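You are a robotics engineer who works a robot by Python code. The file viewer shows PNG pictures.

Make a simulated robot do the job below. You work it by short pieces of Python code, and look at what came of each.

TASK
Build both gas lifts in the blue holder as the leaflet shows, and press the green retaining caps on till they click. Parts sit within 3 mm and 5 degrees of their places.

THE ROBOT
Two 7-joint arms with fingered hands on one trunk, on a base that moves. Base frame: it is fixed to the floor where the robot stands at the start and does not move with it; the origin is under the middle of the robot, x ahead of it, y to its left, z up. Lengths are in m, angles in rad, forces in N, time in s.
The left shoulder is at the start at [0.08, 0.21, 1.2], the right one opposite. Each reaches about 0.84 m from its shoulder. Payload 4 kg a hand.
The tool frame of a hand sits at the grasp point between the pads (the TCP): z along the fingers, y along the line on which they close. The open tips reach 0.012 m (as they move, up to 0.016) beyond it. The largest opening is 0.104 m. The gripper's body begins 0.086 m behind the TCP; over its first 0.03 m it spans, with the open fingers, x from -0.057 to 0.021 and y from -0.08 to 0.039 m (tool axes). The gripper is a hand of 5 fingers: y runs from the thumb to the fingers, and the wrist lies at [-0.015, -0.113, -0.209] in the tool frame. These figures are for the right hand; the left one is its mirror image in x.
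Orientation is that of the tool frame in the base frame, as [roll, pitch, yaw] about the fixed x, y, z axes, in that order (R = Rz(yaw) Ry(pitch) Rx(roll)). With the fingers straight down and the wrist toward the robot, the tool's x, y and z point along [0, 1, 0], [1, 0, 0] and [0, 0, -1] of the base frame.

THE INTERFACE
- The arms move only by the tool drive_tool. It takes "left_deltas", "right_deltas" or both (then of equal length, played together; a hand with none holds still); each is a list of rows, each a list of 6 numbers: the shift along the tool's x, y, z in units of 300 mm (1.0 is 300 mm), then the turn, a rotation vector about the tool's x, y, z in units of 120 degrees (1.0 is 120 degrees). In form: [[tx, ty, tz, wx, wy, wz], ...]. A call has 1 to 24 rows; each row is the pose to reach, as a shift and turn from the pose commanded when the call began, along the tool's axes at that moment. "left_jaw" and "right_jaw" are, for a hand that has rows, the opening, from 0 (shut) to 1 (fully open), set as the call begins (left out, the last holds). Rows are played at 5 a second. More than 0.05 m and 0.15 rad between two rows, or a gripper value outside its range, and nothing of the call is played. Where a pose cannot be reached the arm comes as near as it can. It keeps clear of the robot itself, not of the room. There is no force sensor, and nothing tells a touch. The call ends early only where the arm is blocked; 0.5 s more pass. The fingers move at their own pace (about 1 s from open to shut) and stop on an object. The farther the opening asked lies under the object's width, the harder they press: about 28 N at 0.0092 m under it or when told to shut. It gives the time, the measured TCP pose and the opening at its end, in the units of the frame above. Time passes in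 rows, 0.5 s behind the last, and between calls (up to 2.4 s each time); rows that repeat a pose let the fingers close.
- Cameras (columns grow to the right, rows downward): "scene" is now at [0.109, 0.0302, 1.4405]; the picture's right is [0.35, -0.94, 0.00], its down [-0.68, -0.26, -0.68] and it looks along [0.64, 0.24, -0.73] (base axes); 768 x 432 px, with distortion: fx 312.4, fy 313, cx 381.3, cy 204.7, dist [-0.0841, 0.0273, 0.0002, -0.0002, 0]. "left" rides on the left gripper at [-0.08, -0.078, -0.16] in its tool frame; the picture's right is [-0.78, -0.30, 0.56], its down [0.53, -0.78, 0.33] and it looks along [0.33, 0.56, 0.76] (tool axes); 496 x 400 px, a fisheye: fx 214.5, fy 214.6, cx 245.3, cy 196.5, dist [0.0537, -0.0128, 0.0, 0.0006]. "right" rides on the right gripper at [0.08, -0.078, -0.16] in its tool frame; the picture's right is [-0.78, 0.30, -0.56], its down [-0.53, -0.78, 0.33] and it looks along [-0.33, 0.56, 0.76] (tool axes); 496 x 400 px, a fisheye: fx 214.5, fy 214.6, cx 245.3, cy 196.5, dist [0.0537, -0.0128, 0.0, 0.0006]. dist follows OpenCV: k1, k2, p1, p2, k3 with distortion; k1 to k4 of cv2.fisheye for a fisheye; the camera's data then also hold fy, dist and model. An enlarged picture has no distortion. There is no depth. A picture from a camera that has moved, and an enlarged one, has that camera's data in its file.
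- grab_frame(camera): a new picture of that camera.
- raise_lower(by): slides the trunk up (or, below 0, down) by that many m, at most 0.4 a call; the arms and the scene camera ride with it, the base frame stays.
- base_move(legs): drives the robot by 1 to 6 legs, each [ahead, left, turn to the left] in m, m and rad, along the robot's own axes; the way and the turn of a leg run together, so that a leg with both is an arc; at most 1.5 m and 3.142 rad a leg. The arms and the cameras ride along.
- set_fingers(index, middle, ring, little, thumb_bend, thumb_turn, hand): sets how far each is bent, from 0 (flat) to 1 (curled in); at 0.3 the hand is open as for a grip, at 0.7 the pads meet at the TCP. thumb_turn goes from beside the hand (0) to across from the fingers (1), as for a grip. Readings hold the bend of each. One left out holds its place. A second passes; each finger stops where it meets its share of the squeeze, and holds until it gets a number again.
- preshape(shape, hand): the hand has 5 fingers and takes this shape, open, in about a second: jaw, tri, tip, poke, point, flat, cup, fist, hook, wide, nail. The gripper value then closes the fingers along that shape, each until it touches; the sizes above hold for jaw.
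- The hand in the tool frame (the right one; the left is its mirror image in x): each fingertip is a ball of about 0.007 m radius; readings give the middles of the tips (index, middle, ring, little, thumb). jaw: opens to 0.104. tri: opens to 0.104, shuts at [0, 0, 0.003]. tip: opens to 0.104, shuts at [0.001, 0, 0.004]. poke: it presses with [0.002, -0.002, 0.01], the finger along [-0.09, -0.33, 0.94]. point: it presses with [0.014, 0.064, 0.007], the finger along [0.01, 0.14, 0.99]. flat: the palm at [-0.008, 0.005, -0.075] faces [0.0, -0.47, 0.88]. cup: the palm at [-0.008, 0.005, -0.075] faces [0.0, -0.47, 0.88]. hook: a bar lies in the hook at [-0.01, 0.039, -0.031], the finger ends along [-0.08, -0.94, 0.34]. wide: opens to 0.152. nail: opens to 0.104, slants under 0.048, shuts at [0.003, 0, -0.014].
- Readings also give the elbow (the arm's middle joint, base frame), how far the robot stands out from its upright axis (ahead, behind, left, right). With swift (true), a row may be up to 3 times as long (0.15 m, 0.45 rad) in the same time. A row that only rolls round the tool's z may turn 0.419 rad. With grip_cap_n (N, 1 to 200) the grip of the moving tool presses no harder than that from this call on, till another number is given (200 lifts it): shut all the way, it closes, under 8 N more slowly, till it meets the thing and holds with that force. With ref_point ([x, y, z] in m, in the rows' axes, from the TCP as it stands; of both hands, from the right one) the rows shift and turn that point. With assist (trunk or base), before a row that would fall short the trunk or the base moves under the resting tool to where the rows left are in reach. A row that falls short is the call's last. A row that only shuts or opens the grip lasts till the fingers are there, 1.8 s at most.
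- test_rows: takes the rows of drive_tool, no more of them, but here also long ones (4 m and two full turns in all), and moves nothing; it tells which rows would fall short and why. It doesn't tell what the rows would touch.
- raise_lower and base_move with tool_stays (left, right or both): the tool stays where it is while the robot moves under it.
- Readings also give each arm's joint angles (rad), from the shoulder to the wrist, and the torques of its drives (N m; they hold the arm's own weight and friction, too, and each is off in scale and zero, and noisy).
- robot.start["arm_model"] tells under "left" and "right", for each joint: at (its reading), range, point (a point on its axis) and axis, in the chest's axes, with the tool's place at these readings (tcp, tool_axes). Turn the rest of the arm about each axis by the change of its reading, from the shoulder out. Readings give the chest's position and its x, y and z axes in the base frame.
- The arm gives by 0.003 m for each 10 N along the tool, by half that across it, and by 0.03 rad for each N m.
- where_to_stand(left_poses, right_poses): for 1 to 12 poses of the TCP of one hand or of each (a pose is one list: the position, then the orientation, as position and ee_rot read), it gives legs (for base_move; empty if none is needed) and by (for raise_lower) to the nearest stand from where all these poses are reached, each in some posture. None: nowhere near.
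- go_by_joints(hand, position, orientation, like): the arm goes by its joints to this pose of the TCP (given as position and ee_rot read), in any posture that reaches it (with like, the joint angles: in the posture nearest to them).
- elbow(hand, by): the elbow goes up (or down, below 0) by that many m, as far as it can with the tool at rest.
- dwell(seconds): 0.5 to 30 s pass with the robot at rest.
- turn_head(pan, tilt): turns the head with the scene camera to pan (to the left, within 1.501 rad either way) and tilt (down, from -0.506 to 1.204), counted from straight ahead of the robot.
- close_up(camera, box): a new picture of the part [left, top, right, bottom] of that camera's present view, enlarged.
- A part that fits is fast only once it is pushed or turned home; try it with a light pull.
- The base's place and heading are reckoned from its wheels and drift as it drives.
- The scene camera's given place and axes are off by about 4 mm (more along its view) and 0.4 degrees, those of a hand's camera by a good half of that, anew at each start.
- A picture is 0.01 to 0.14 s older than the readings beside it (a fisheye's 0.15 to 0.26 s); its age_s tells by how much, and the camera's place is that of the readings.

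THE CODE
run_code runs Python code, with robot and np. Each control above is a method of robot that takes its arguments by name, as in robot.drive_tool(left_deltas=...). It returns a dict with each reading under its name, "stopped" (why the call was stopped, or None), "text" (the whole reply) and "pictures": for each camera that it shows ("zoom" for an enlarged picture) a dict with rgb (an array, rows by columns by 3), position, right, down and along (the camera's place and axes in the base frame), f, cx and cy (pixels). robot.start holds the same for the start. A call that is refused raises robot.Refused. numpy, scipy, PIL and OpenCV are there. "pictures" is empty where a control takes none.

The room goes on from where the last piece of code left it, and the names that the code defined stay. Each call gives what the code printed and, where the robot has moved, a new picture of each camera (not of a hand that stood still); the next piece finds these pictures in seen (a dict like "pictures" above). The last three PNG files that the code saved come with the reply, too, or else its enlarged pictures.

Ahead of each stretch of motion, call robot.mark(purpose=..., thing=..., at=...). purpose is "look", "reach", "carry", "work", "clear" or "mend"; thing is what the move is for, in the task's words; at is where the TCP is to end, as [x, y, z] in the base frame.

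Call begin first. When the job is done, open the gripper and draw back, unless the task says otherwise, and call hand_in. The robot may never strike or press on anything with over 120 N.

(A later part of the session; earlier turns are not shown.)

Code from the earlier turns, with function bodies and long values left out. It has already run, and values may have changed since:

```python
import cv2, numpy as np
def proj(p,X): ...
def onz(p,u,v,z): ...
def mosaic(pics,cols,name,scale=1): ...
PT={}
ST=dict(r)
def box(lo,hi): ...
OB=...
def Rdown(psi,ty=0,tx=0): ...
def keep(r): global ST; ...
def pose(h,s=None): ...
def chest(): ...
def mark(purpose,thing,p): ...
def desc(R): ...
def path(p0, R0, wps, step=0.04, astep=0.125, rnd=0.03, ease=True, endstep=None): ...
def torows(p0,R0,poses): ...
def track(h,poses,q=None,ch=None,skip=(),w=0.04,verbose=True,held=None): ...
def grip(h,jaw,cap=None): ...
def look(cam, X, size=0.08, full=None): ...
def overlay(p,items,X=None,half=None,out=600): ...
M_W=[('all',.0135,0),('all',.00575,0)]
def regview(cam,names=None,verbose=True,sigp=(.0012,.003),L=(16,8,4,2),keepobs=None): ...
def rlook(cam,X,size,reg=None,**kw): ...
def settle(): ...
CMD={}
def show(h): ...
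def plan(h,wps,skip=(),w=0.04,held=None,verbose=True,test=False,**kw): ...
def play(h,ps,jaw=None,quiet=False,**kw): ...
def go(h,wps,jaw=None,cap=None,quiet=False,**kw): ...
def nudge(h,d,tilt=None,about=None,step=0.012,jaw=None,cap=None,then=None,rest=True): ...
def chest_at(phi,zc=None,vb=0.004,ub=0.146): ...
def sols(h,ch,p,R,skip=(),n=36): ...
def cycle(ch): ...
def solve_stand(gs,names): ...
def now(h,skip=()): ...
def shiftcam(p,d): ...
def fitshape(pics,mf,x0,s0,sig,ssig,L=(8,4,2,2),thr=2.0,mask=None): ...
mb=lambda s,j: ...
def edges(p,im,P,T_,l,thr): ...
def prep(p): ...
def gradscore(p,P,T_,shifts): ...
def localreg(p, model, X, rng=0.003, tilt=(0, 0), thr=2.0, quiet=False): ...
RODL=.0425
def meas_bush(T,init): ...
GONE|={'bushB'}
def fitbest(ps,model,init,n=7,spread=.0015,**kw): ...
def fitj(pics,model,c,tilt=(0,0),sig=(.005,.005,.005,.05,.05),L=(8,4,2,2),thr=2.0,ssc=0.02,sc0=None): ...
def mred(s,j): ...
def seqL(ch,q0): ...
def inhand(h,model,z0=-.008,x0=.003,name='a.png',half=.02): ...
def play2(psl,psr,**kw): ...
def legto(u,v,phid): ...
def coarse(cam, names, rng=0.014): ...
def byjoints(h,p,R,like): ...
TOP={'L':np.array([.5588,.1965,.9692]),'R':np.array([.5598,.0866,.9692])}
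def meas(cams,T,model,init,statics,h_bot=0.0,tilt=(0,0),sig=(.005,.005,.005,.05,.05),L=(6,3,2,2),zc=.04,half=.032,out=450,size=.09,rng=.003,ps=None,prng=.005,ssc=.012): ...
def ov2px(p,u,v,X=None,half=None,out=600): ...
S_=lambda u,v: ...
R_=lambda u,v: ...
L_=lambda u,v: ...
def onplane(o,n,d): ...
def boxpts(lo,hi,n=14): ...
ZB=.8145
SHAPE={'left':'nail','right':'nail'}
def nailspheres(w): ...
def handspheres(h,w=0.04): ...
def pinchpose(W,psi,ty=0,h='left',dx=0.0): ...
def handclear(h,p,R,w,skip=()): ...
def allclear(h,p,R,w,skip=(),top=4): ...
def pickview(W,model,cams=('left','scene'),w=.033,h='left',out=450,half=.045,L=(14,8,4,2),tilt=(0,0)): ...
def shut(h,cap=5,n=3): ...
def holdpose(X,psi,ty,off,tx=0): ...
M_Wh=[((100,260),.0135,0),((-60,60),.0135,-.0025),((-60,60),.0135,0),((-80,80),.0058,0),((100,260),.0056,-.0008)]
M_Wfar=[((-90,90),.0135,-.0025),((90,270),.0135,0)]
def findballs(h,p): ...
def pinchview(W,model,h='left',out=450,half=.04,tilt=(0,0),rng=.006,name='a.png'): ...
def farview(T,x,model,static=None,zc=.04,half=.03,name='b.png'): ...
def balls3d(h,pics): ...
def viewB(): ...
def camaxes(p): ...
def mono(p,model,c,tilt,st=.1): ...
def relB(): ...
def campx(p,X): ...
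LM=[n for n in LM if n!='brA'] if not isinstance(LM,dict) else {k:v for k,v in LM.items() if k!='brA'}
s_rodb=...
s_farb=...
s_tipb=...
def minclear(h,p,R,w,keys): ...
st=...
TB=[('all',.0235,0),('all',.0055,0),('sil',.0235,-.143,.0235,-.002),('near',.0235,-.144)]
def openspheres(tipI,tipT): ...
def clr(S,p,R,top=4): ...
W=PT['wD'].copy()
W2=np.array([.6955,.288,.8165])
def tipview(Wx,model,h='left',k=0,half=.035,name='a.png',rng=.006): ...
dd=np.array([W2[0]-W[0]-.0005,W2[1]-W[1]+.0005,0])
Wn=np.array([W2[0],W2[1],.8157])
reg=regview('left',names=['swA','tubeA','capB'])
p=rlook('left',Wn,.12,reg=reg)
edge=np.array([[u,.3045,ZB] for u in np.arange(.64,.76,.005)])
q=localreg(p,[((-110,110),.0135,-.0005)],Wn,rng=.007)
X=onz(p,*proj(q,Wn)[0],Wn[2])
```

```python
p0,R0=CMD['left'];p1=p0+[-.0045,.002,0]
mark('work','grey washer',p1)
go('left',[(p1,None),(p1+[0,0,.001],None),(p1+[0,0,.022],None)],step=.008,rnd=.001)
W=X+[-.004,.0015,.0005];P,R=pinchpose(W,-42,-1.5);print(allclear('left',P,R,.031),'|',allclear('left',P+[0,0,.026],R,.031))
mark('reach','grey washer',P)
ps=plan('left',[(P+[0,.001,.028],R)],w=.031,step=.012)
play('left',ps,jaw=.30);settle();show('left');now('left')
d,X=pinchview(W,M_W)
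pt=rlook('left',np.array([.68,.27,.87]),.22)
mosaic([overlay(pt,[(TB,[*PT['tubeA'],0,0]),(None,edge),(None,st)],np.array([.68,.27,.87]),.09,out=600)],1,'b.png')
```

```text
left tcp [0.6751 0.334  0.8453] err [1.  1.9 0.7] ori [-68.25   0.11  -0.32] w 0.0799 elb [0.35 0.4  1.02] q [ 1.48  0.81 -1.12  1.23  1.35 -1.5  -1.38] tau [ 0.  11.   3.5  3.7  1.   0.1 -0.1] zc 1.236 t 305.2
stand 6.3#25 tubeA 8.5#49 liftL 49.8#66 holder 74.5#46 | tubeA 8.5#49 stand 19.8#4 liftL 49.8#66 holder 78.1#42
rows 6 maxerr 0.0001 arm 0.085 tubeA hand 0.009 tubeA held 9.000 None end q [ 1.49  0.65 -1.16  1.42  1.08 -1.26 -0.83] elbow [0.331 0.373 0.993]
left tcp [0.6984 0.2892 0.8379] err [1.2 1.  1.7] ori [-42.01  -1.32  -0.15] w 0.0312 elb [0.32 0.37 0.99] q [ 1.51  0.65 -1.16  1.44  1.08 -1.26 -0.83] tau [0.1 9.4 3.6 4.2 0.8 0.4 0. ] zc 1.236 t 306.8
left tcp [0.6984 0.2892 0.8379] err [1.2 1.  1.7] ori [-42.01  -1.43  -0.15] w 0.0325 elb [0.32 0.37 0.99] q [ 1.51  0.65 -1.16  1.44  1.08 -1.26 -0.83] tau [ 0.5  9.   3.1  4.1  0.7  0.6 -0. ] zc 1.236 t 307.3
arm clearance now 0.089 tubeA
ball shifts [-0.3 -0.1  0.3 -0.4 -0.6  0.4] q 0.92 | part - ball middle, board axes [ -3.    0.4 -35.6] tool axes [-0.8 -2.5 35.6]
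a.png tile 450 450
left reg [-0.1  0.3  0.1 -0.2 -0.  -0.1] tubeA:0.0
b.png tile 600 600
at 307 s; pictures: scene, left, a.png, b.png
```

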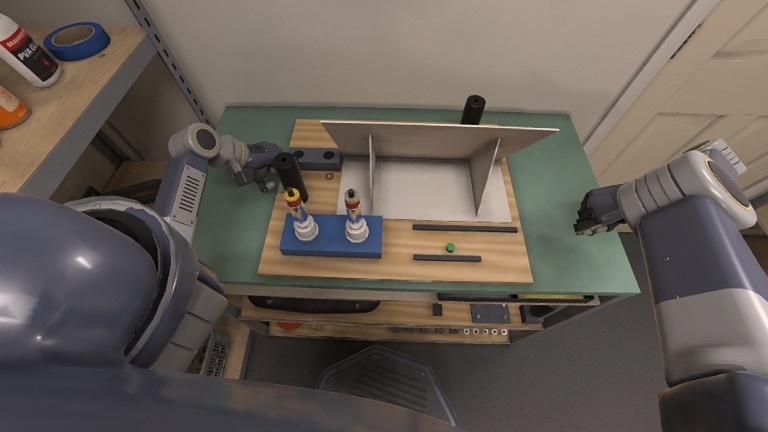

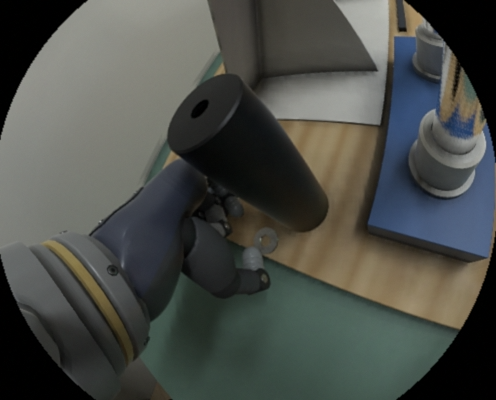

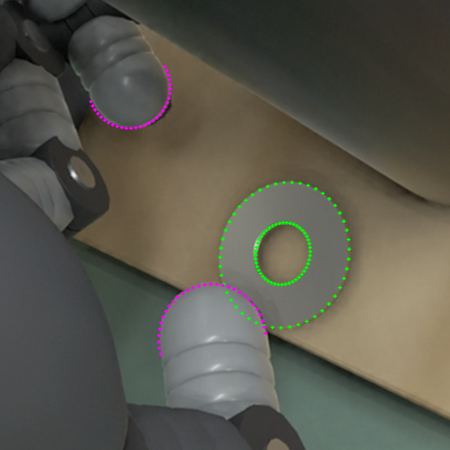

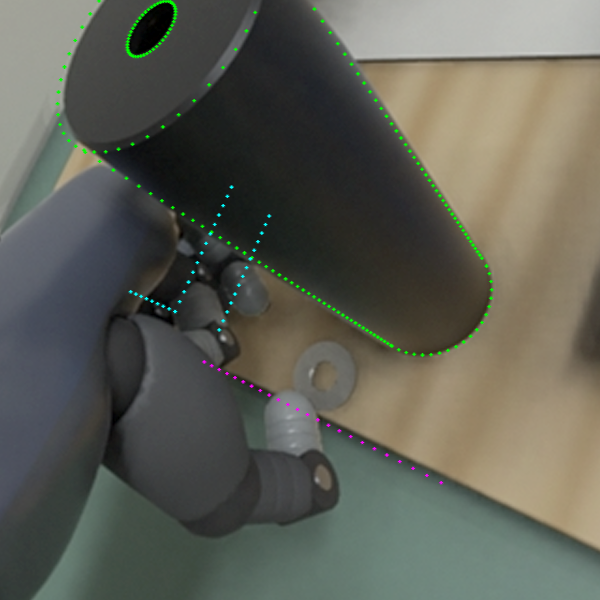

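```python
W=X.copy()
nudge('left',[-.0033,0,-.012],then=[0,0,.8048-CMD['left'][0][2]+.012],step=.009)
d,X=pinchview(W,M_W)
```

```text
left tcp [0.695  0.2886 0.8085] err [1.  0.3 3.7] ori [-42.01  -1.32  -0.26] w 0.0307 elb [0.32 0.36 0.99] q [ 1.52  0.61 -1.2   1.38  1.08 -1.2  -0.9 ] tau [ 0.6  8.4  1.9  3.3  0.2  0.2 -0.2] zc 1.236 t 309.4
ball shifts [-0.2  0.   0.1  0.6 -0.9  0. ] q 0.59 | part - ball middle, board axes [ 0.5  1.2 -6.6] tool axes [ 1.4 -0.5  6.6]
a.png tile 450 450
at 309 s; pictures: scene, left, a.png
```

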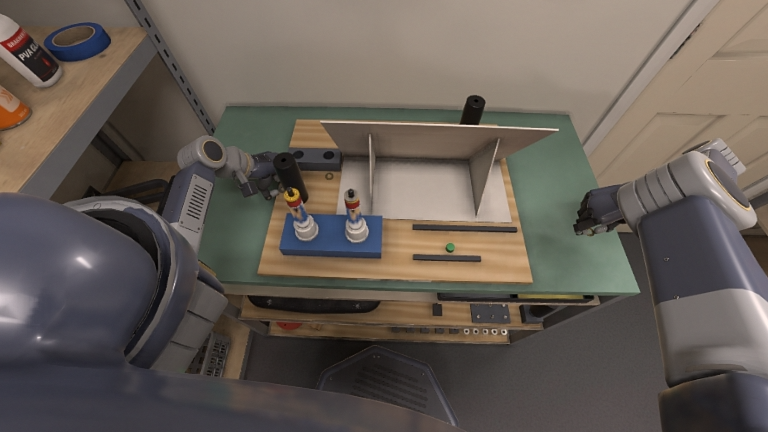

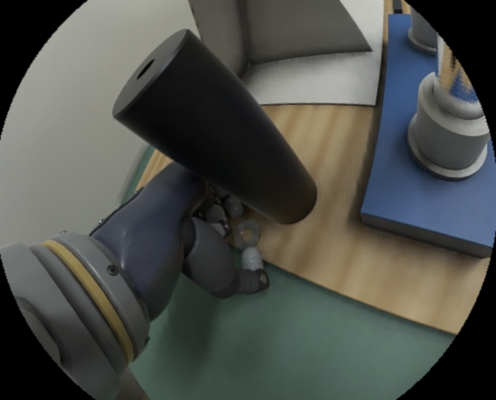

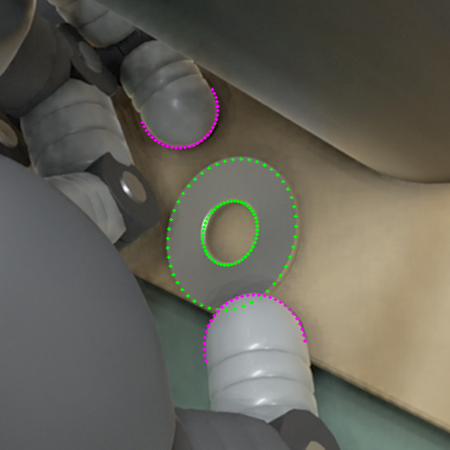

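```python
p0,R0=CMD['left'];p1=p0+R0@[.0003,-.0005,.0003]
play('left',[(p1,R0)]*3,jaw=0.0,grip_cap_n=5)
print(np.array(ST['left_fingertips'])[[0,4]].ravel())
if 0.014<ST['left_grip_width']<0.028:
    mark('carry','grey washer',p1+[0,0,.040])
    go('left',[(p1+[0,0,.040],None)],step=.008)
    settle();show('left')
    x,p=inhand('left',M_Wh,z0=-.007,x0=.002)
```

```text
left tcp [0.6945 0.2887 0.8084] err [ 0.7 -0.1  3.9] ori [-42.01  -1.32  -0.26] w 0.0205 elb [0.32 0.36 0.99] q [ 1.52  0.61 -1.2   1.38  1.08 -1.2  -0.9 ] tau [ 0.8  7.3  2.   2.9  0.2  0.4 -0.1] zc 1.235 t 310.5
[-0.0035  0.0168 -0.0142 -0.002  -0.0193 -0.0148]
left tcp [0.6947 0.2865 0.8442] err [ 0.9 -2.3 -0.3] ori [-42.01  -1.43  -0.15] w 0.0196 elb [0.33 0.38 0.99] q [ 1.52  0.65 -1.16  1.46  1.08 -1.28 -0.82] tau [0.  9.  3.  4.2 0.6 0.6 0. ] zc 1.236 t 313.0
left tcp [0.6947 0.2865 0.8441] err [ 0.9 -2.3 -0.4] ori [-42.01  -1.43  -0.15] w 0.0196 elb [0.33 0.38 0.99] q [ 1.52  0.65 -1.16  1.46  1.08 -1.28 -0.82] tau [ 0.8  9.1  3.1  4.5  0.8  0.6 -0. ] zc 1.236 t 313.5
in tool [ 1.2 -2.2 -6.1] axis in tool [-0.076 -0.007 -0.997] score [2.13] w 0.0196
a.png tile 400 400
at 313 s; pictures: scene, left, a.png
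```

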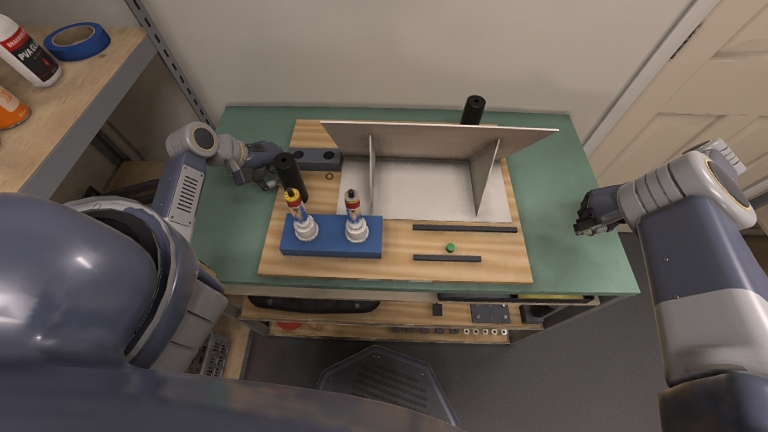

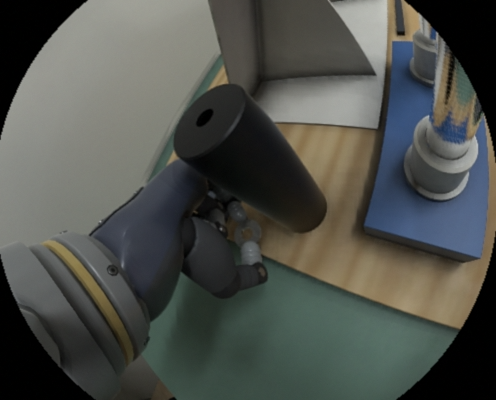

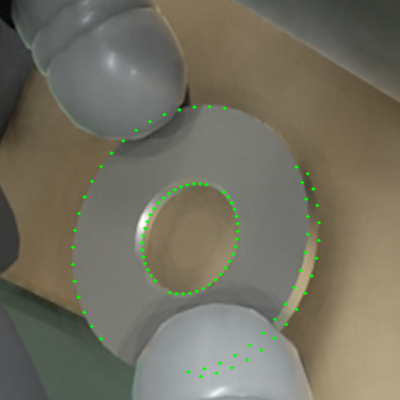

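```python
LM.remove('wD')
T=TOP['L'];off=np.array([.0005,-.0018,-.007])
P,R=holdpose(T+[0,0,RODL+.0025+.009],-60,0,off);print(P)
p0,R0=CMD['left']
ps=plan('left',[(p0+[.008,.012,.05],None),(p0+[.006,.012,.15],None),(np.array([.63,.25,1.055]),R),(P+[0,0,.03],R),(P,R)],w=.02,held=[[*off,.0135]],test=True,step=.033)
o=track('left',ps,skip=tuple(GONE),w=.02,verbose=False,held=[[*off,.0135]]);print([('%.3f'%k[2][0],k[2][1],'%.3f'%k[3][0]) for k in o])
if min(k[2][0] for k in o)>.007 and min(k[1][0] for k in o)>.03 and max(k[0] for k in o)<.002:
    mark('carry','grey washer',P)
    play('left',ps);settle();show('left')
    tp,tR=pose('left')
    xw,bot,ps=meas(['left','scene'],T,M_Wh,tp+tR@off,[s_rodb,s_rodb],.0025,sig=(.005,.005,.005,.15,.15),prng=.003)
    pf=farview(T,xw,M_Wfar,static=s_farb,zc=.045)
```

```text
[0.5593 0.1947 1.0162]
rows 13 maxerr 0.0000 arm 0.104 tubeA hand 0.009 liftL held -0.002 liftL end q [ 1.59  0.8  -1.09  2.15  1.36 -1.73 -0.46] elbow [0.323 0.407 1.02 ]
every row is in reach
[('0.011', 'tubeA', '0.019'), ('0.026', 'tubeA', '0.027'), ('0.031', 'tubeA', '0.029'), ('0.032', 'tubeA', '0.029'), ('0.046', 'tubeA', '0.038'), ('0.059', 'tubeA', '0.049'), ('0.077', 'tubeA', '0.064'), ('0.059', 'screen', '0.079'), ('0.046', 'screen', '0.057'), ('0.047', 'liftL', '0.035'), ('0.037', 'liftL', '0.026'), ('0.018', 'liftL', '0.007'), ('0.009', 'liftL', '-0.002')]
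left tcp [0.5585 0.196  1.0173] err [-0.8  1.3  1.1] ori [-59.89  -0.    -0.15] w 0.0193 elb [0.32 0.41 1.02] q [ 1.6   0.81 -1.09  2.16  1.38 -1.73 -0.45] tau [0.8 6.9 2.6 1.8 0.5 0.8 0. ] zc 1.234 t 316.5
left tcp [0.5586 0.1958 1.0175] err [-0.7  1.1  1.3] ori [-59.89  -0.    -0.15] w 0.019 elb [0.32 0.41 1.02] q [ 1.6   0.81 -1.09  2.16  1.38 -1.73 -0.45] tau [ 0.6  7.7  2.8  1.3  0.6  0.7 -0.1] zc 1.234 t 317.0
local left [0.9 1.2 0.3] q 0.51
local scene [-0.5 -0.1 -0.4] q 0.57
ray gap [0.02 0.02] fit [0.5569 0.1966 1.0262] tilt [-5.9 -2.3] scale [-0.014 -0.02 ] score [2.29 2.89] | bottom - rod tip (mm) [-1.68  0.21 12.03]
a.png tile 450 450
local right [-0.4  0.  -0.2] q 0.71
b.png tile 400 400
at 317 s; pictures: scene, left, a.png, b.png
```

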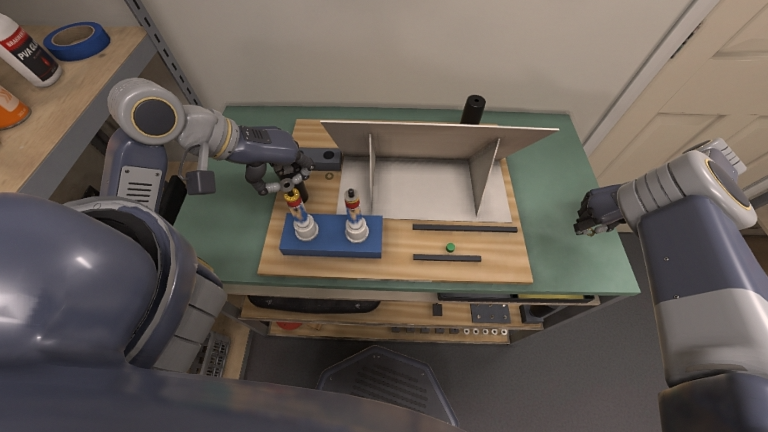

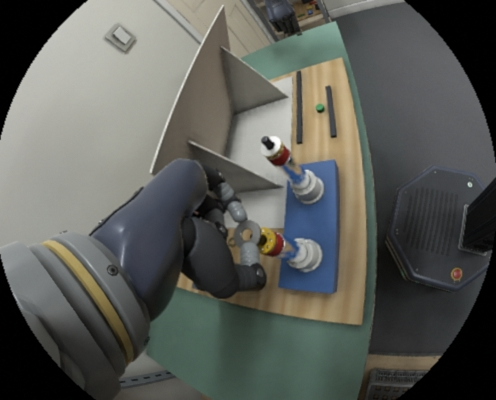

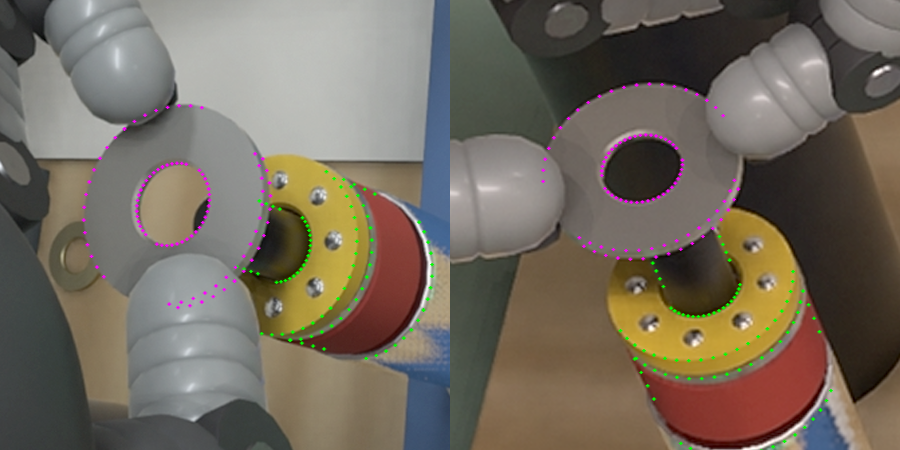

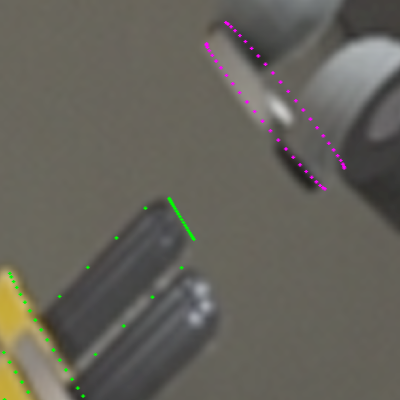

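```python
nudge('left',[.0012,-.0006,-.008],tilt=xw[3:5]*.6,about=bot)
xw,bot,ps=meas(['left','scene'],T,M_Wh,xw[:3]+[.0015,-.0003,-.0085],[s_rodb,s_rodb],.0025,tilt=xw[3:5]*.4,sig=(.005,.005,.005,.15,.15),prng=.0025)
pf=farview(T,xw,M_Wfar,static=s_farb,zc=.045)
e=bot-T-[0,0,RODL]
if np.linalg.norm(e[:2])<.0011 and .001<e[2]<.006:
    nudge('left',[-e[0]*.7,-e[1]*.7-.0005,-.0015],then=[0,0,-e[2]-.0065],step=.004)
    xw,bot,ps=meas(['left','scene'],T,M_Wh,xw[:3]+[-e[0],-e[1],-e[2]-.008],[s_tipb,s_tipb],.0025,tilt=xw[3:5],sig=(.005,.005,.005,.15,.15),prng=.0025)
    pf=farview(T,xw,M_Wfar,static=s_farb,zc=.04)
```

```text
left tcp [0.5593 0.1956 1.008 ] err [-0.7  1.7 -0.1] ori [-59.91  -3.5    0.43] w 0.0195 elb [0.32 0.41 1.02] q [ 1.59  0.8  -1.1   2.11  1.4  -1.74 -0.45] tau [0.6 7.6 2.9 2.1 0.6 0.7 0. ] zc 1.234 t 318.1
local left [0.9 0.8 0.3] q 0.45
local scene [-0.5 -0.1 -0.4] q 0.48
ray gap [0.02 0.02] fit [0.5582 0.1965 1.0176] tilt [-1.1 -1.8] scale [-0.011 -0.023] score [2.65 2.79] | bottom - rod tip (mm) [-0.54  0.04  3.45]
a.png tile 450 450
local right [-0.2 -0.  -0.3] q 0.64
b.png tile 400 400
left tcp [0.5596 0.1961 0.9961] err [-0.8  2.7 -0.6] ori [-59.97  -3.38   0.49] w 0.0195 elb [0.32 0.4  1.01] q [ 1.62  0.76 -1.14  2.1   1.35 -1.73 -0.49] tau [ 0.4  7.   2.6  2.   0.6  0.7 -0. ] zc 1.234 t 319.9
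local left [ 0.2  0.9 -0.1] q 0.48
local scene [-0.4  0.2 -0.2] q 0.55
ray gap [0.05 0.05] fit [0.5586 0.1961 1.0043] tilt [-0.8 -0.6] scale [-0.002 -0.004] score [2.1  2.31] | bottom - rod tip (mm) [-0.19 -0.37 -9.89]
a.png tile 450 450
local right [-0.5 -0.3 -5.1] q 0.50
b.png tile 400 400
at 320 s; pictures: scene, left, a.png, b.png
```

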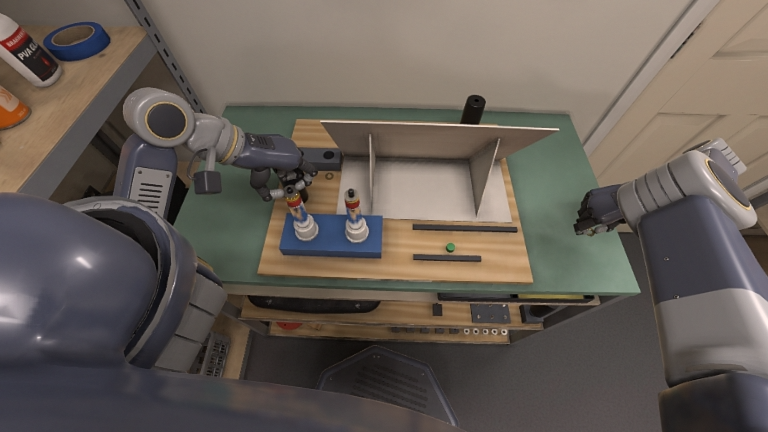

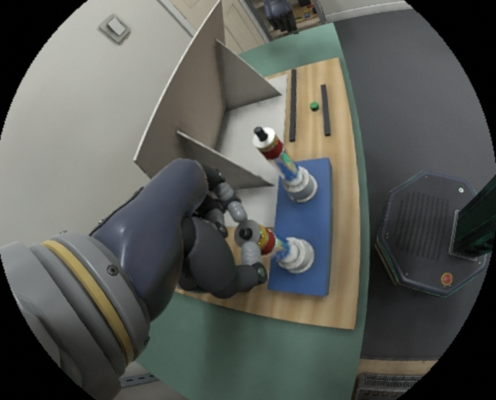

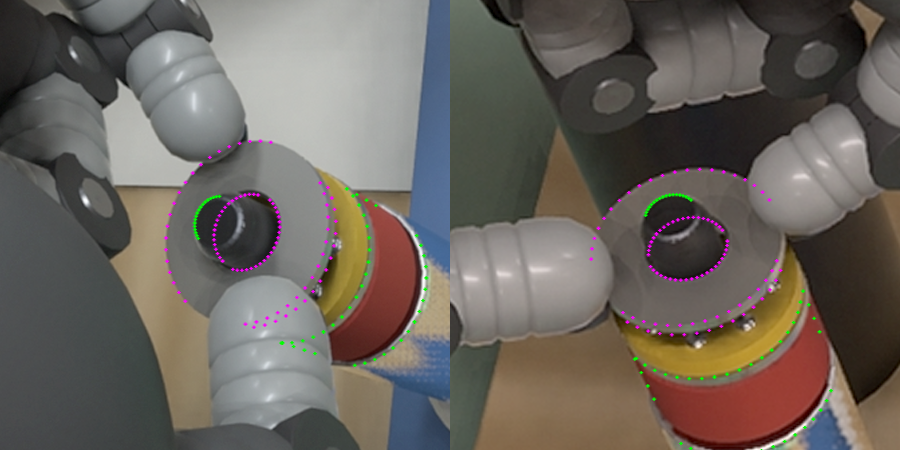

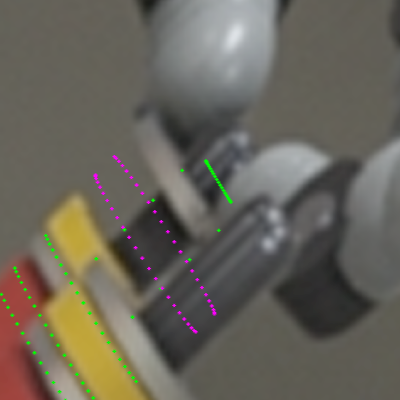

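```python
nudge('left',[0,-.0005,-.004],step=.006,rest=False)
mark('clear','grey washer',CMD['left'][0])
grip('left',0.31)
mosaic([overlay(look('scene',T+[0,0,.03],.09),[],T+[0,0,.03],.035,out=450),overlay(look('right',T+[0,0,.03],.09),[],T+[0,0,.03],.035,out=450),overlay(look('scene',TOP['R']-[0,0,.09],.12),[],TOP['R']-[0,0,.09],.045,out=450)],3,'a.png')
c0,Rc0=chest();print(c0)
SHAPE['left']='tri'
tb=PT['tubeB'];p0=CMD['left'][0]
for dz in (0,.05,.10):
  for psi,ty,tx in ((-70,0,0),(-55,0,0),(-40,0,0),(-25,0,0),(-40,0,10),(-55,10,0)):
    R=Rdown(psi,ty,tx);P=tb+[0,0,-.022]
    ps=path(*CMD['left'],[(p0*[1,1,0]+[0,0,1.07],None),(np.array([.62,.2,1.13]),R),(np.array([.74,.05,1.14]),R),(P+[0,0,.11],R),(P,R)])
    print(dz,psi,ty,tx,end=' ');o=track('left',ps,ch=(c0+[0,0,dz],Rc0),skip=tuple(GONE)+('tubeB','liftL'),w=.07)
SHAPE['left']='nail'
```

```text
left tcp [0.5578 0.1947 0.9915] err [-2.6  1.8 -1.2] ori [-59.92  -3.5    0.49] w 0.0195 elb [0.31 0.4  1.01] q [ 1.63  0.75 -1.15  2.11  1.34 -1.72 -0.5 ] tau [ 0.7  6.8  2.6  2.   0.5  0.7 -0.1] zc 1.234 t 320.3
left tcp [0.558  0.195  0.9917] err [-2.4  2.1 -1. ] ori [-59.97  -3.38   0.49] w 0.0309 elb [0.31 0.4  1.01] q [ 1.63  0.75 -1.15  2.11  1.34 -1.72 -0.5 ] tau [ 0.5  6.6  2.8  1.8  0.5  0.7 -0. ] zc 1.234 t 321.6
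[[-0.0022, 0.0228, -0.0129], [0.0082, -0.0038, -0.0471], [0.0244, -0.0082, -0.0577], [0.0375, -0.0073, -0.0654], [-0.0031, -0.0242, -0.0135]]
a.png tile 450 450
[0.1513 0.0222 1.2341]
0 -70 0 0 rows 21 maxerr 0.0319 arm 0.037 screen hand 0.021 screen held 9.000 None end q [-0.16  1.41 -0.97  0.03  1.48 -0.93 -0.95] elbow [0.558 0.09  1.176]
0 -55 0 0 rows 21 maxerr 0.0156 arm 0.035 screen hand 0.021 screen held 9.000 None end q [-0.19  1.41 -0.99  0.03  1.34 -0.84 -0.62] elbow [0.554 0.081 1.176]
0 -40 0 0 rows 22 maxerr 0.0049 arm 0.034 screen hand 0.021 screen held 9.000 None end q [-0.23  1.41 -1.04  0.03  1.17 -0.78 -0.21] elbow [0.549 0.071 1.177]
0 -25 0 0 rows 24 maxerr 0.0013 arm 0.034 screen hand 0.021 screen held 9.000 None end q [-0.28  1.41 -1.13  0.03  0.99 -0.79  0.22] elbow [0.543 0.059 1.179]
0 -40 0 10 rows 22 maxerr 0.0334 arm 0.046 screen hand 0.022 screen held 9.000 None end q [-0.24  1.44 -1.14  0.03  1.21 -0.92 -0.17] elbow [0.55  0.067 1.187]
0 -55 10 0 rows 21 maxerr 0.0026 arm 0.033 screen hand 0.021 screen held 9.000 None end q [-0.24  1.41 -1.04  0.03  1.19 -0.77 -0.54] elbow [0.548 0.068 1.176]
0.05 -70 0 0 rows 21 maxerr 0.0398 arm 0.049 screen hand 0.021 screen held 9.000 None end q [-0.16  1.33 -0.92  0.03  1.47 -0.85 -1.  ] elbow [0.552 0.091 1.202]
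0.05 -55 0 0 rows 21 maxerr 0.0237 arm 0.047 screen hand 0.021 screen held 9.000 None end q [-0.19  1.33 -0.93  0.03  1.31 -0.75 -0.66] elbow [0.548 0.083 1.201]
0.05 -40 0 0 rows 22 maxerr 0.0131 arm 0.045 screen hand 0.021 screen held 9.000 None end q [-0.23  1.33 -0.97  0.03  1.11 -0.69 -0.23] elbow [0.543 0.073 1.201]
0.05 -25 0 0 rows 24 maxerr 0.0095 arm 0.041 screen hand 0.021 screen held 9.000 None end q [-0.28  1.33 -1.04  0.03  0.89 -0.69  0.24] elbow [0.538 0.061 1.202]
0.05 -40 0 10 rows 22 maxerr 0.0403 arm 0.059 screen hand 0.022 screen held 9.000 None end q [-0.24  1.36 -1.06  0.03  1.14 -0.83 -0.18] elbow [0.545 0.069 1.212]
0.05 -55 10 0 rows 21 maxerr 0.0109 arm 0.043 screen hand 0.021 screen held 9.000 None end q [-0.24  1.33 -0.97  0.03  1.14 -0.68 -0.56] elbow [0.542 0.07  1.201]
0.1 -70 0 0 rows 21 maxerr 0.0512 arm 0.062 screen hand 0.021 screen held 9.000 None end q [-0.16  1.25 -0.87  0.03  1.46 -0.77 -1.06] elbow [0.544 0.093 1.229]
0.1 -55 0 0 rows 21 maxerr 0.0354 arm 0.056 screen hand 0.021 screen held 9.000 None end q [-0.19  1.25 -0.87  0.03  1.28 -0.66 -0.7 ] elbow [0.54  0.085 1.227]
0.1 -40 0 0 rows 22 maxerr 0.0251 arm 0.052 screen hand 0.021 screen held 9.000 None end q [-0.23  1.24 -0.91  0.03  1.05 -0.59 -0.25] elbow [0.535 0.075 1.226]
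0.1 -25 0 0 rows 24 maxerr 0.0216 arm 0.049 screen hand 0.021 screen held 9.000 None end q [-0.28  1.24 -0.97  0.03  0.79 -0.59  0.26] elbow [0.53  0.064 1.227]
0.1 -40 0 10 rows 22 maxerr 0.0506 arm 0.069 screen hand 0.022 screen held 9.000 None end q [-0.24  1.28 -0.98  0.03  1.06 -0.74 -0.18] elbow [0.538 0.071 1.237]
0.1 -55 10 0 rows 21 maxerr 0.0230 arm 0.051 screen hand 0.021 screen held 9.000 None end q [-0.24  1.24 -0.91  0.03  1.1  -0.58 -0.59] elbow [0.534 0.073 1.226]
at 322 s; pictures: scene, left, a.png
```

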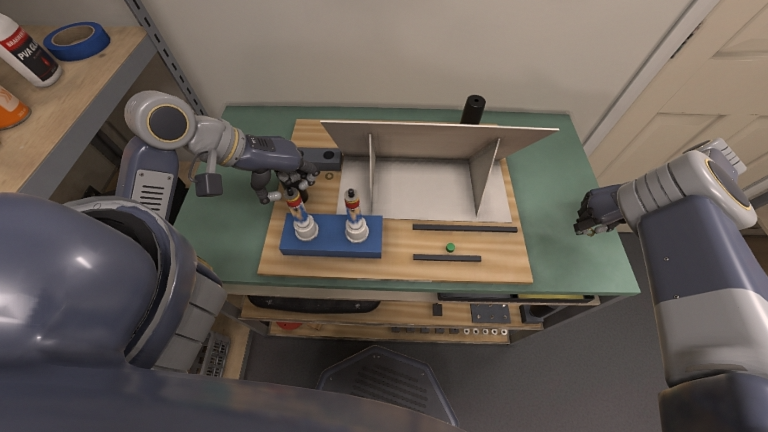

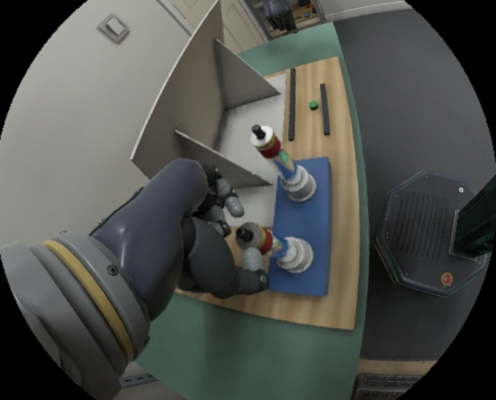

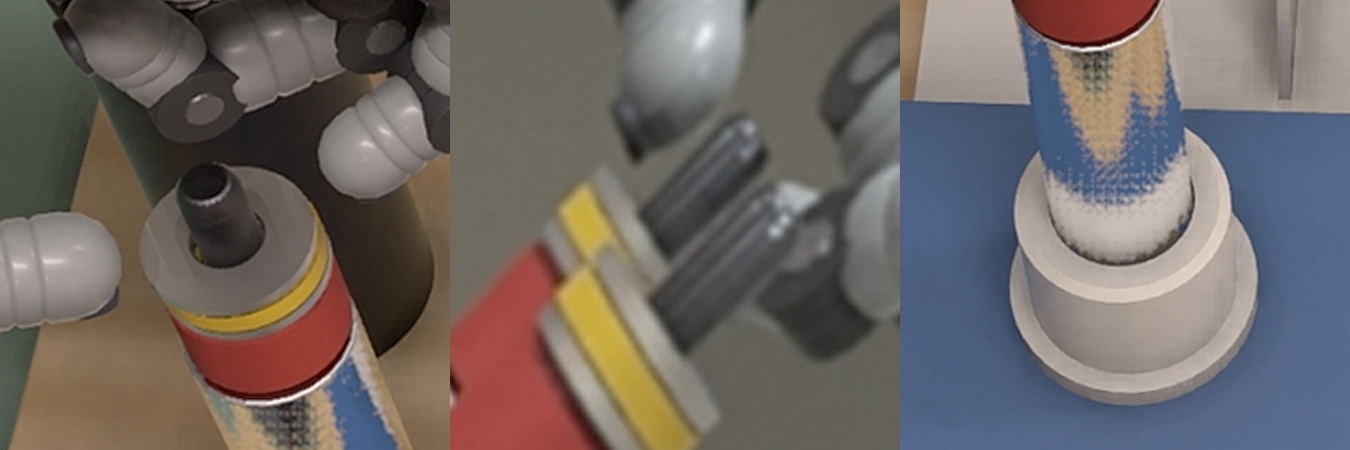

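```python
SHAPE['left']='tri'
def tubespheres(R,dep,n=7):
    return [[*(R.T@np.array([0,0,dep-.02-k*.105/(n-1)])),.0245] for k in range(n)]
for psi,ty,tx in ((-40,10,0),(-45,15,0),(-55,15,0),(-55,20,0),(-65,20,0),(-65,28,0),(-45,10,-4)):
    R=Rdown(psi,ty,tx);P=tb+[0,0,-.019]
    ps=path(*CMD['left'],[(p0*[1,1,0]+[0,0,1.08],None),(np.array([.60,.2,1.14]),R),(np.array([.74,.05,1.15]),R),(P+[0,0,.11],R),(P,R)])
    o=track('left',ps,skip=tuple(GONE)+('tubeB','liftL'),w=.07,verbose=False)
    print(psi,ty,tx,'err %.4f'%max(k[0] for k in o),'end arm %.3f %s'%o[-1][1],'hand %.3f %s'%o[-1][2],'path hand %.3f'%min(k[2][0] for k in o[3:]),np.round(o[-1][4],2))
    for dz in (.12,.20):
      for psi2 in (psi,-70):
        R2=Rdown(psi2,ty,tx);Q=TOP['R']*[1,1,0]
        ps2=path(P+[0,0,dz],R,[(P*[1,1,0]+[-.02,.02,1.235],R),(np.array([.62,.05,1.24]),R2),(Q+[0,0,1.19],R2),(Q+[0,0,.98],R2)])
        o2=track('left',ps2,q=o[-1][4],ch=(c0+[0,0,dz],Rc0),skip=tuple(GONE)+('tubeB','liftR'),w=.047,verbose=False,held=tubespheres(R,.019))
        Qs=np.array([k[4] for k in o2]);print('     dz',dz,psi2,'err %.4f'%max(k[0] for k in o2),'arm %.3f %s'%min(k[1] for k in o2),'hand %.3f %s'%min(k[2] for k in o2),'held %.3f %s'%min(k[3] for k in o2),'q1max %.2f q4max %.2f q6min %.2f'%(Qs[:,0].max(),Qs[:,3].max(),Qs[:,5].min()),np.round(o2[-1][5],2))
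SHAPE['left']='nail'
```

```text
-40 10 0 err 0.0003 end arm 0.036 screen hand 0.045 screen path hand 0.045 [-0.29  1.42 -1.15  0.03  1.03 -0.77 -0.09]
     dz 0.12 -40 err 0.0001 arm 0.122 shelf hand 0.024 screen held -0.040 bushR q1max 1.45 q4max 2.39 q6min -1.70 [0.36 0.43 1.17]
     dz 0.12 -70 err 0.0001 arm 0.122 liftL hand 0.035 screen held -0.040 bushR q1max 1.70 q4max 2.27 q6min -1.56 [0.3  0.4  1.13]
     dz 0.2 -40 err 0.0001 arm 0.119 shelf hand 0.024 screen held -0.040 bushR q1max 1.50 q4max 2.36 q6min -1.53 [0.35 0.42 1.24]
     dz 0.2 -70 err 0.0001 arm 0.120 shelf hand 0.035 screen held -0.040 bushR q1max 1.69 q4max 2.24 q6min -1.35 [0.3  0.41 1.22]
-45 15 0 err 0.0001 end arm 0.031 screen hand 0.031 screen path hand 0.031 [-0.25  1.39 -1.18  0.13  0.98 -0.77 -0.12]
     dz 0.12 -45 err 0.0001 arm 0.121 shelf hand 0.028 screen held -0.040 bushR q1max 1.43 q4max 2.41 q6min -1.70 [0.37 0.43 1.18]
     dz 0.12 -70 err 0.0001 arm 0.125 liftL hand 0.038 screen held -0.040 bushR q1max 1.72 q4max 2.33 q6min -1.54 [0.3  0.41 1.14]
     dz 0.2 -45 err 0.0001 arm 0.120 shelf hand 0.028 screen held -0.040 bushR q1max 1.48 q4max 2.37 q6min -1.53 [0.36 0.42 1.24]
     dz 0.2 -70 err 0.0001 arm 0.115 shelf hand 0.038 screen held -0.040 bushR q1max 1.69 q4max 2.30 q6min -1.33 [0.3  0.42 1.23]
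-55 15 0 err 0.0001 end arm 0.030 screen hand 0.028 screen path hand 0.028 [-0.21  1.38 -1.11  0.15  1.09 -0.76 -0.41]
     dz 0.12 -55 err 0.0001 arm 0.125 shelf hand 0.031 screen held -0.040 bushR q1max 1.60 q4max 2.39 q6min -1.63 [0.33 0.42 1.16]
     dz 0.12 -70 err 0.0001 arm 0.125 liftL hand 0.038 screen held -0.040 bushR q1max 1.73 q4max 2.33 q6min -1.56 [0.29 0.41 1.14]
     dz 0.2 -55 err 0.0001 arm 0.121 shelf hand 0.031 screen held -0.040 bushR q1max 1.64 q4max 2.36 q6min -1.45 [0.32 0.42 1.23]
     dz 0.2 -70 err 0.0001 arm 0.123 shelf hand 0.038 screen held -0.040 bushR q1max 1.72 q4max 2.30 q6min -1.37 [0.3  0.41 1.22]
-55 20 0 err 0.0001 end arm 0.024 screen hand 0.014 screen path hand 0.014 [-0.18  1.36 -1.18  0.27  0.96 -0.76 -0.28]
     dz 0.12 -55 err 0.0001 arm 0.120 shelf hand 0.035 screen held -0.040 bushR q1max 1.53 q4max 2.43 q6min -1.66 [0.35 0.43 1.17]
     dz 0.12 -70 err 0.0001 arm 0.127 liftL hand 0.039 screen held -0.040 bushR q1max 1.73 q4max 2.38 q6min -1.55 [0.3  0.42 1.15]
     dz 0.2 -55 err 0.0000 arm 0.118 shelf hand 0.035 screen held -0.040 bushR q1max 1.58 q4max 2.39 q6min -1.48 [0.33 0.42 1.23]
     dz 0.2 -70 err 0.0001 arm 0.117 shelf hand 0.039 screen held -0.040 bushR q1max 1.73 q4max 2.35 q6min -1.35 [0.3  0.42 1.23]
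-65 20 0 err 0.0001 end arm 0.022 screen hand 0.015 screen path hand 0.015 [-0.15  1.35 -1.1   0.27  1.1  -0.75 -0.59]
     dz 0.12 -65 err 0.0001 arm 0.129 shelf hand 0.037 screen held -0.040 bushR q1max 1.69 q4max 2.40 q6min -1.59 [0.3  0.42 1.15]
     dz 0.12 -70 err 0.0001 arm 0.127 liftL hand 0.039 screen held -0.040 bushR q1max 1.74 q4max 2.38 q6min -1.56 [0.29 0.42 1.14]
     dz 0.2 -65 err 0.0000 arm 0.123 shelf hand 0.037 screen held -0.040 bushR q1max 1.73 q4max 2.37 q6min -1.41 [0.3  0.42 1.22]
     dz 0.2 -70 err 0.0000 arm 0.125 shelf hand 0.039 screen held -0.040 bushR q1max 1.75 q4max 2.35 q6min -1.38 [0.29 0.41 1.22]
-65 28 0 err 0.0001 end arm 0.012 screen hand -0.008 screen path hand -0.008 [-0.1   1.3  -1.19  0.44  0.88 -0.72 -0.39]
     dz 0.12 -65 err 0.0001 arm 0.118 shelf hand 0.040 screen held -0.040 bushR q1max 1.65 q4max 2.47 q6min -1.62 [0.32 0.43 1.16]
     dz 0.12 -70 err 0.0001 arm 0.122 shelf hand 0.041 screen held -0.040 bushR q1max 1.74 q4max 2.46 q6min -1.57 [0.3  0.43 1.16]
     dz 0.2 -65 err 0.0000 arm 0.116 shelf hand 0.040 screen held -0.040 bushR q1max 1.70 q4max 2.42 q6min -1.44 [0.31 0.42 1.23]
     dz 0.2 -70 err 0.0001 arm 0.116 shelf hand 0.041 screen held -0.040 bushR q1max 1.76 q4max 2.41 q6min -1.38 [0.29 0.42 1.23]
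-45 10 -4 err 0.0001 end arm 0.021 screen hand 0.034 screen path hand 0.034 [-0.14  1.34 -1.14  0.3   0.99 -0.75 -0.1 ]
     dz 0.12 -45 err 0.0001 arm 0.125 shelf hand 0.027 screen held -0.040 bushR q1max 1.67 q4max 2.41 q6min -1.62 [0.31 0.42 1.16]
     dz 0.12 -70 err 0.0001 arm 0.115 liftL hand 0.032 liftL held -0.040 bushR q1max 1.83 q4max 2.28 q6min -1.52 [0.27 0.39 1.12]
     dz 0.2 -45 err 0.0001 arm 0.119 shelf hand 0.027 screen held -0.040 bushR q1max 1.71 q4max 2.38 q6min -1.44 [0.3  0.42 1.23]
     dz 0.2 -70 err 0.0000 arm 0.115 liftL hand 0.032 liftL held -0.040 bushR q1max 1.79 q4max 2.25 q6min -1.32 [0.28 0.41 1.22]
at 322 s; pictures: none, as the robot has not moved
```

```python
RB=Rdown(-46,14,-1);PB=tb+[0,0,-.018]
p0=CMD['left'][0]
ps=plan('left',[(p0*[1,1,0]+[0,0,1.06],None),(np.array([.59,.19,1.135]),Rdown(-52,6))],w=.031)
mark('clear','grey washer',ps[-1][0])
play('left',ps)
mark('reach','black tube',PB)
keep(robot.preshape(shape='tri',hand='left'));SHAPE['left']='tri';print(ST['left_fingertips'],ST['left_bend'])
ps=plan('left',[(np.array([.72,.06,1.16]),RB),(PB+[-.01,.01,.13],RB),(PB+[0,0,.055],RB)],skip=('tubeB',),w=.08,verbose=2,test=True)
ps2=path(*CMD['left'],[(np.array([.72,.06,1.16]),RB),(PB+[-.01,.01,.13],RB),(PB,RB)])
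t=robot.test_rows(left_deltas=torows(*CMD['left'],ps2));print(t['text'][:300])
```

```text
rows 6 maxerr 0.0000 arm 0.099 shelf hand 0.003 liftL held 9.000 None end q [ 1.34  1.24 -0.79  2.09  1.55 -1.75 -0.06] elbow [0.409 0.451 1.125]
left tcp [0.5893 0.1893 1.1355] err [-0.7 -0.7  0.5] ori [-52.09   6.13  -0.49] w 0.0312 elb [0.41 0.45 1.13] q [ 1.36  1.25 -0.79  2.11  1.56 -1.74 -0.05] tau [ 0.7  8.9  3.2 -1.  -0.1  0.9 -0.2] zc 1.234 t 323.3
[[-0.0083, 0.0541, 0.0035], [0.0096, 0.0565, 0.0033], [0.0247, -0.0065, -0.0549], [0.0359, -0.0089, -0.0626], [-0.0018, -0.0577, 0.0011]] [0.33, 0.32, 0.95, 0.96, 0.36, 0.98]
0 [0.6034 0.1766 1.1376] err 0.0000 arm 0.102 shelf hand 0.054 screen held 9.000 None [ 1.29  1.28 -0.82  2.07  1.51 -1.72 -0.02] [0.424 0.448 1.135]
1 [0.6302 0.1498 1.1427] err 0.0001 arm 0.115 shelf hand 0.054 screen held 9.000 None [ 1.18  1.34 -0.87  2.02  1.42 -1.67  0.05] [0.455 0.435 1.153]
2 [0.657  0.123  1.1479] err 0.0000 arm 0.132 shelf hand 0.061 screen held 9.000 None [ 1.06  1.4  -0.92  1.94  1.34 -1.63  0.1 ] [0.483 0.418 1.171]
3 [0.6838 0.0962 1.153 ] err 0.0000 arm 0.153 shelf hand 0.064 screen held 9.000 None [ 0.95  1.45 -0.96  1.85  1.26 -1.59  0.15] [0.508 0.397 1.187]
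4 [0.7102 0.0691 1.1572] err 0.0000 arm 0.177 shelf hand 0.068 screen held 9.000 None [ 0.84  1.5  -1.    1.76  1.19 -1.56  0.18] [0.529 0.373 1.201]
5 [0.7325 0.04   1.1522] err 0.0000 arm 0.173 liftL hand 0.071 screen held 9.000 None [ 0.74  1.51 -1.05  1.66  1.14 -1.52  0.19] [0.546 0.348 1.207]
6 [0.7519 0.0092 1.1404] err 0.0000 arm 0.160 liftL hand 0.073 screen held 9.000 None [ 0.64  1.51 -1.1   1.56  1.09 -1.47  0.2 ] [0.559 0.322 1.208]
7 [ 0.7713 -0.0216  1.1286] err 0.0000 arm 0.144 screen hand 0.080 screen held 9.000 None [ 0.54  1.51 -1.13  1.44  1.05 -1.41  0.2 ] [0.569 0.294 1.208]
8 [ 0.7906 -0.0524  1.1167] err 0.0000 arm 0.129 screen hand 0.091 screen held 9.000 None [ 0.44  1.51 -1.16  1.31  1.01 -1.36  0.19] [0.577 0.265 1.209]
9 [ 0.81   -0.0832  1.1049] err 0.0000 arm 0.111 screen hand 0.097 screen held 9.000 None [ 0.33  1.51 -1.19  1.16  0.99 -1.29  0.17] [0.583 0.233 1.21 ]
10 [ 0.8293 -0.114   1.093 ] err 0.0000 arm 0.097 screen hand 0.107 screen held 9.000 None [ 0.22  1.52 -1.2   0.98  0.98 -1.23  0.13] [0.584 0.198 1.211]
11 [ 0.8487 -0.1448  1.0811] err 0.0000 arm 0.093 screen hand 0.105 wall held 9.000 None [ 0.09  1.53 -1.2   0.77  0.98 -1.15  0.07] [0.582 0.159 1.215]
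12 [ 0.8653 -0.1706  1.0643] err 0.0000 arm 0.098 screen hand 0.089 wall held 9.000 None [-0.05  1.54 -1.2   0.54  0.99 -1.07 -0.01] [0.574 0.121 1.216]
13 [ 0.8731 -0.1807  1.0318] err 0.0001 arm 0.091 screen hand 0.081 wall held 9.000 None [-0.11  1.5  -1.2   0.41  0.99 -0.98 -0.05] [0.567 0.102 1.206]
14 [ 0.8767 -0.1843  1.0052] err 0.0001 arm 0.075 screen hand 0.066 screen held 9.000 None [-0.14  1.47 -1.2   0.34  0.99 -0.92 -0.07] [0.563 0.093 1.196]
15 [ 0.8781 -0.1857  0.9942] err 0.0000 arm 0.068 screen hand 0.060 screen held 9.000 None [-0.16  1.46 -1.2   0.3   0.99 -0.89 -0.09] [0.56  0.088 1.192]
rows 16 maxerr 0.0001 arm 0.068 screen hand 0.054 screen held 9.000 None end q [-0.16  1.46 -1.2   0.3   0.99 -0.89 -0.09] elbow [0.56  0.088 1.192]
every row is in reach
every row is in reach
left fingertips at the last pose, as now bent (base frame): [[0.937, 0.063, 0.937], [0.945, 0.078, 0.94], [0.888, 0.111, 1.0], [0.89, 0.12, 1.009], [0.837, 0.126, 0.938]]
at 324 s; pictures: scene, left
```

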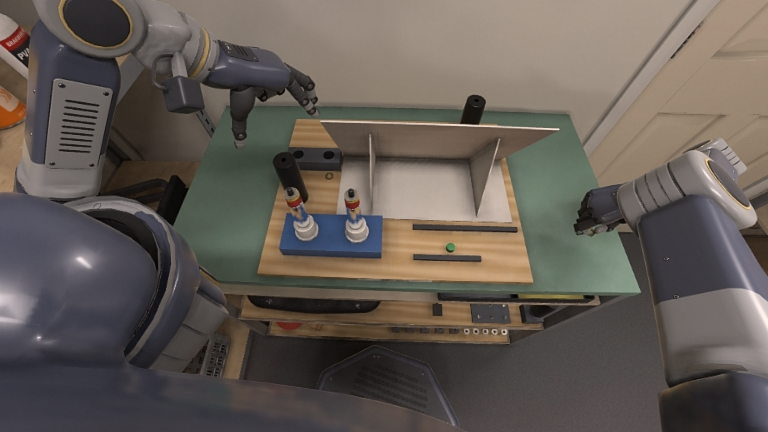

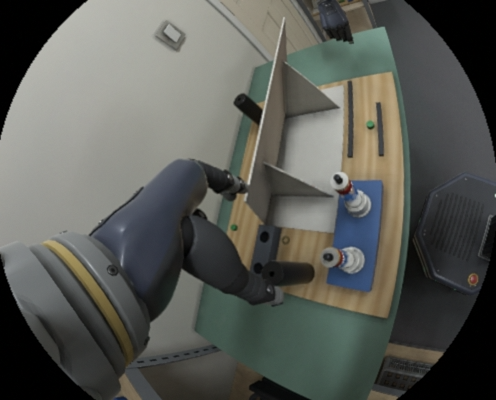

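```python
play('left',ps,jaw=.75);settle();show('left');now('left',skip=('tubeB',))
tp,tR=pose('left');print(ST['left_fingertips'])
TB=[('all',.0232,-.0005),('all',.0055,0),('sil',.0235,-.14,.0235,-.004)]
p=look('left',tb-[0,0,.03],.20);q=localreg(p,[('all',.0232,-.0005),('all',.0055,0)],tb,rng=.006);X=onz(p,*proj(q,tb)[0],tb[2]);print(X-tb)
mosaic([overlay(p,[(TB,[*X,0,0])],tb-[0,0,.02],.08,out=550)],1,'a.png')
```

```text
left tcp [ 0.8765 -0.1854  0.9949] err [-1.7  0.3  0.7] ori [-46.31  13.93  -1.14] w 0.0807 elb [0.56 0.1  1.18] q [-0.12  1.43 -1.16  0.4   0.92 -0.92 -0.04] tau [ 0.5 17.7  1.8  2.8 -0.2  0.8  0. ] zc 1.237 t 329.1
left tcp [ 0.8763 -0.1855  0.9946] err [-1.8  0.3  0.4] ori [-46.31  13.93  -1.14] w 0.0807 elb [0.56 0.1  1.18] q [-0.12  1.43 -1.16  0.4   0.92 -0.92 -0.04] tau [ 0.7 18.5  1.7  2.  -0.1  0.9 -0.1] zc 1.237 t 329.6
arm clearance now 0.066 screen
[[-0.0094, 0.0462, 0.0039], [0.0081, 0.0462, 0.003], [0.0247, -0.0065, -0.0549], [0.0364, -0.0083, -0.0626], [-0.0003, -0.047, 0.0031]]
local left [ 0.6 -0.8  0.4] q 0.97
[ 0.001  -0.0007  0.    ]
a.png tile 550 550
at 330 s; pictures: scene, left, a.png
```

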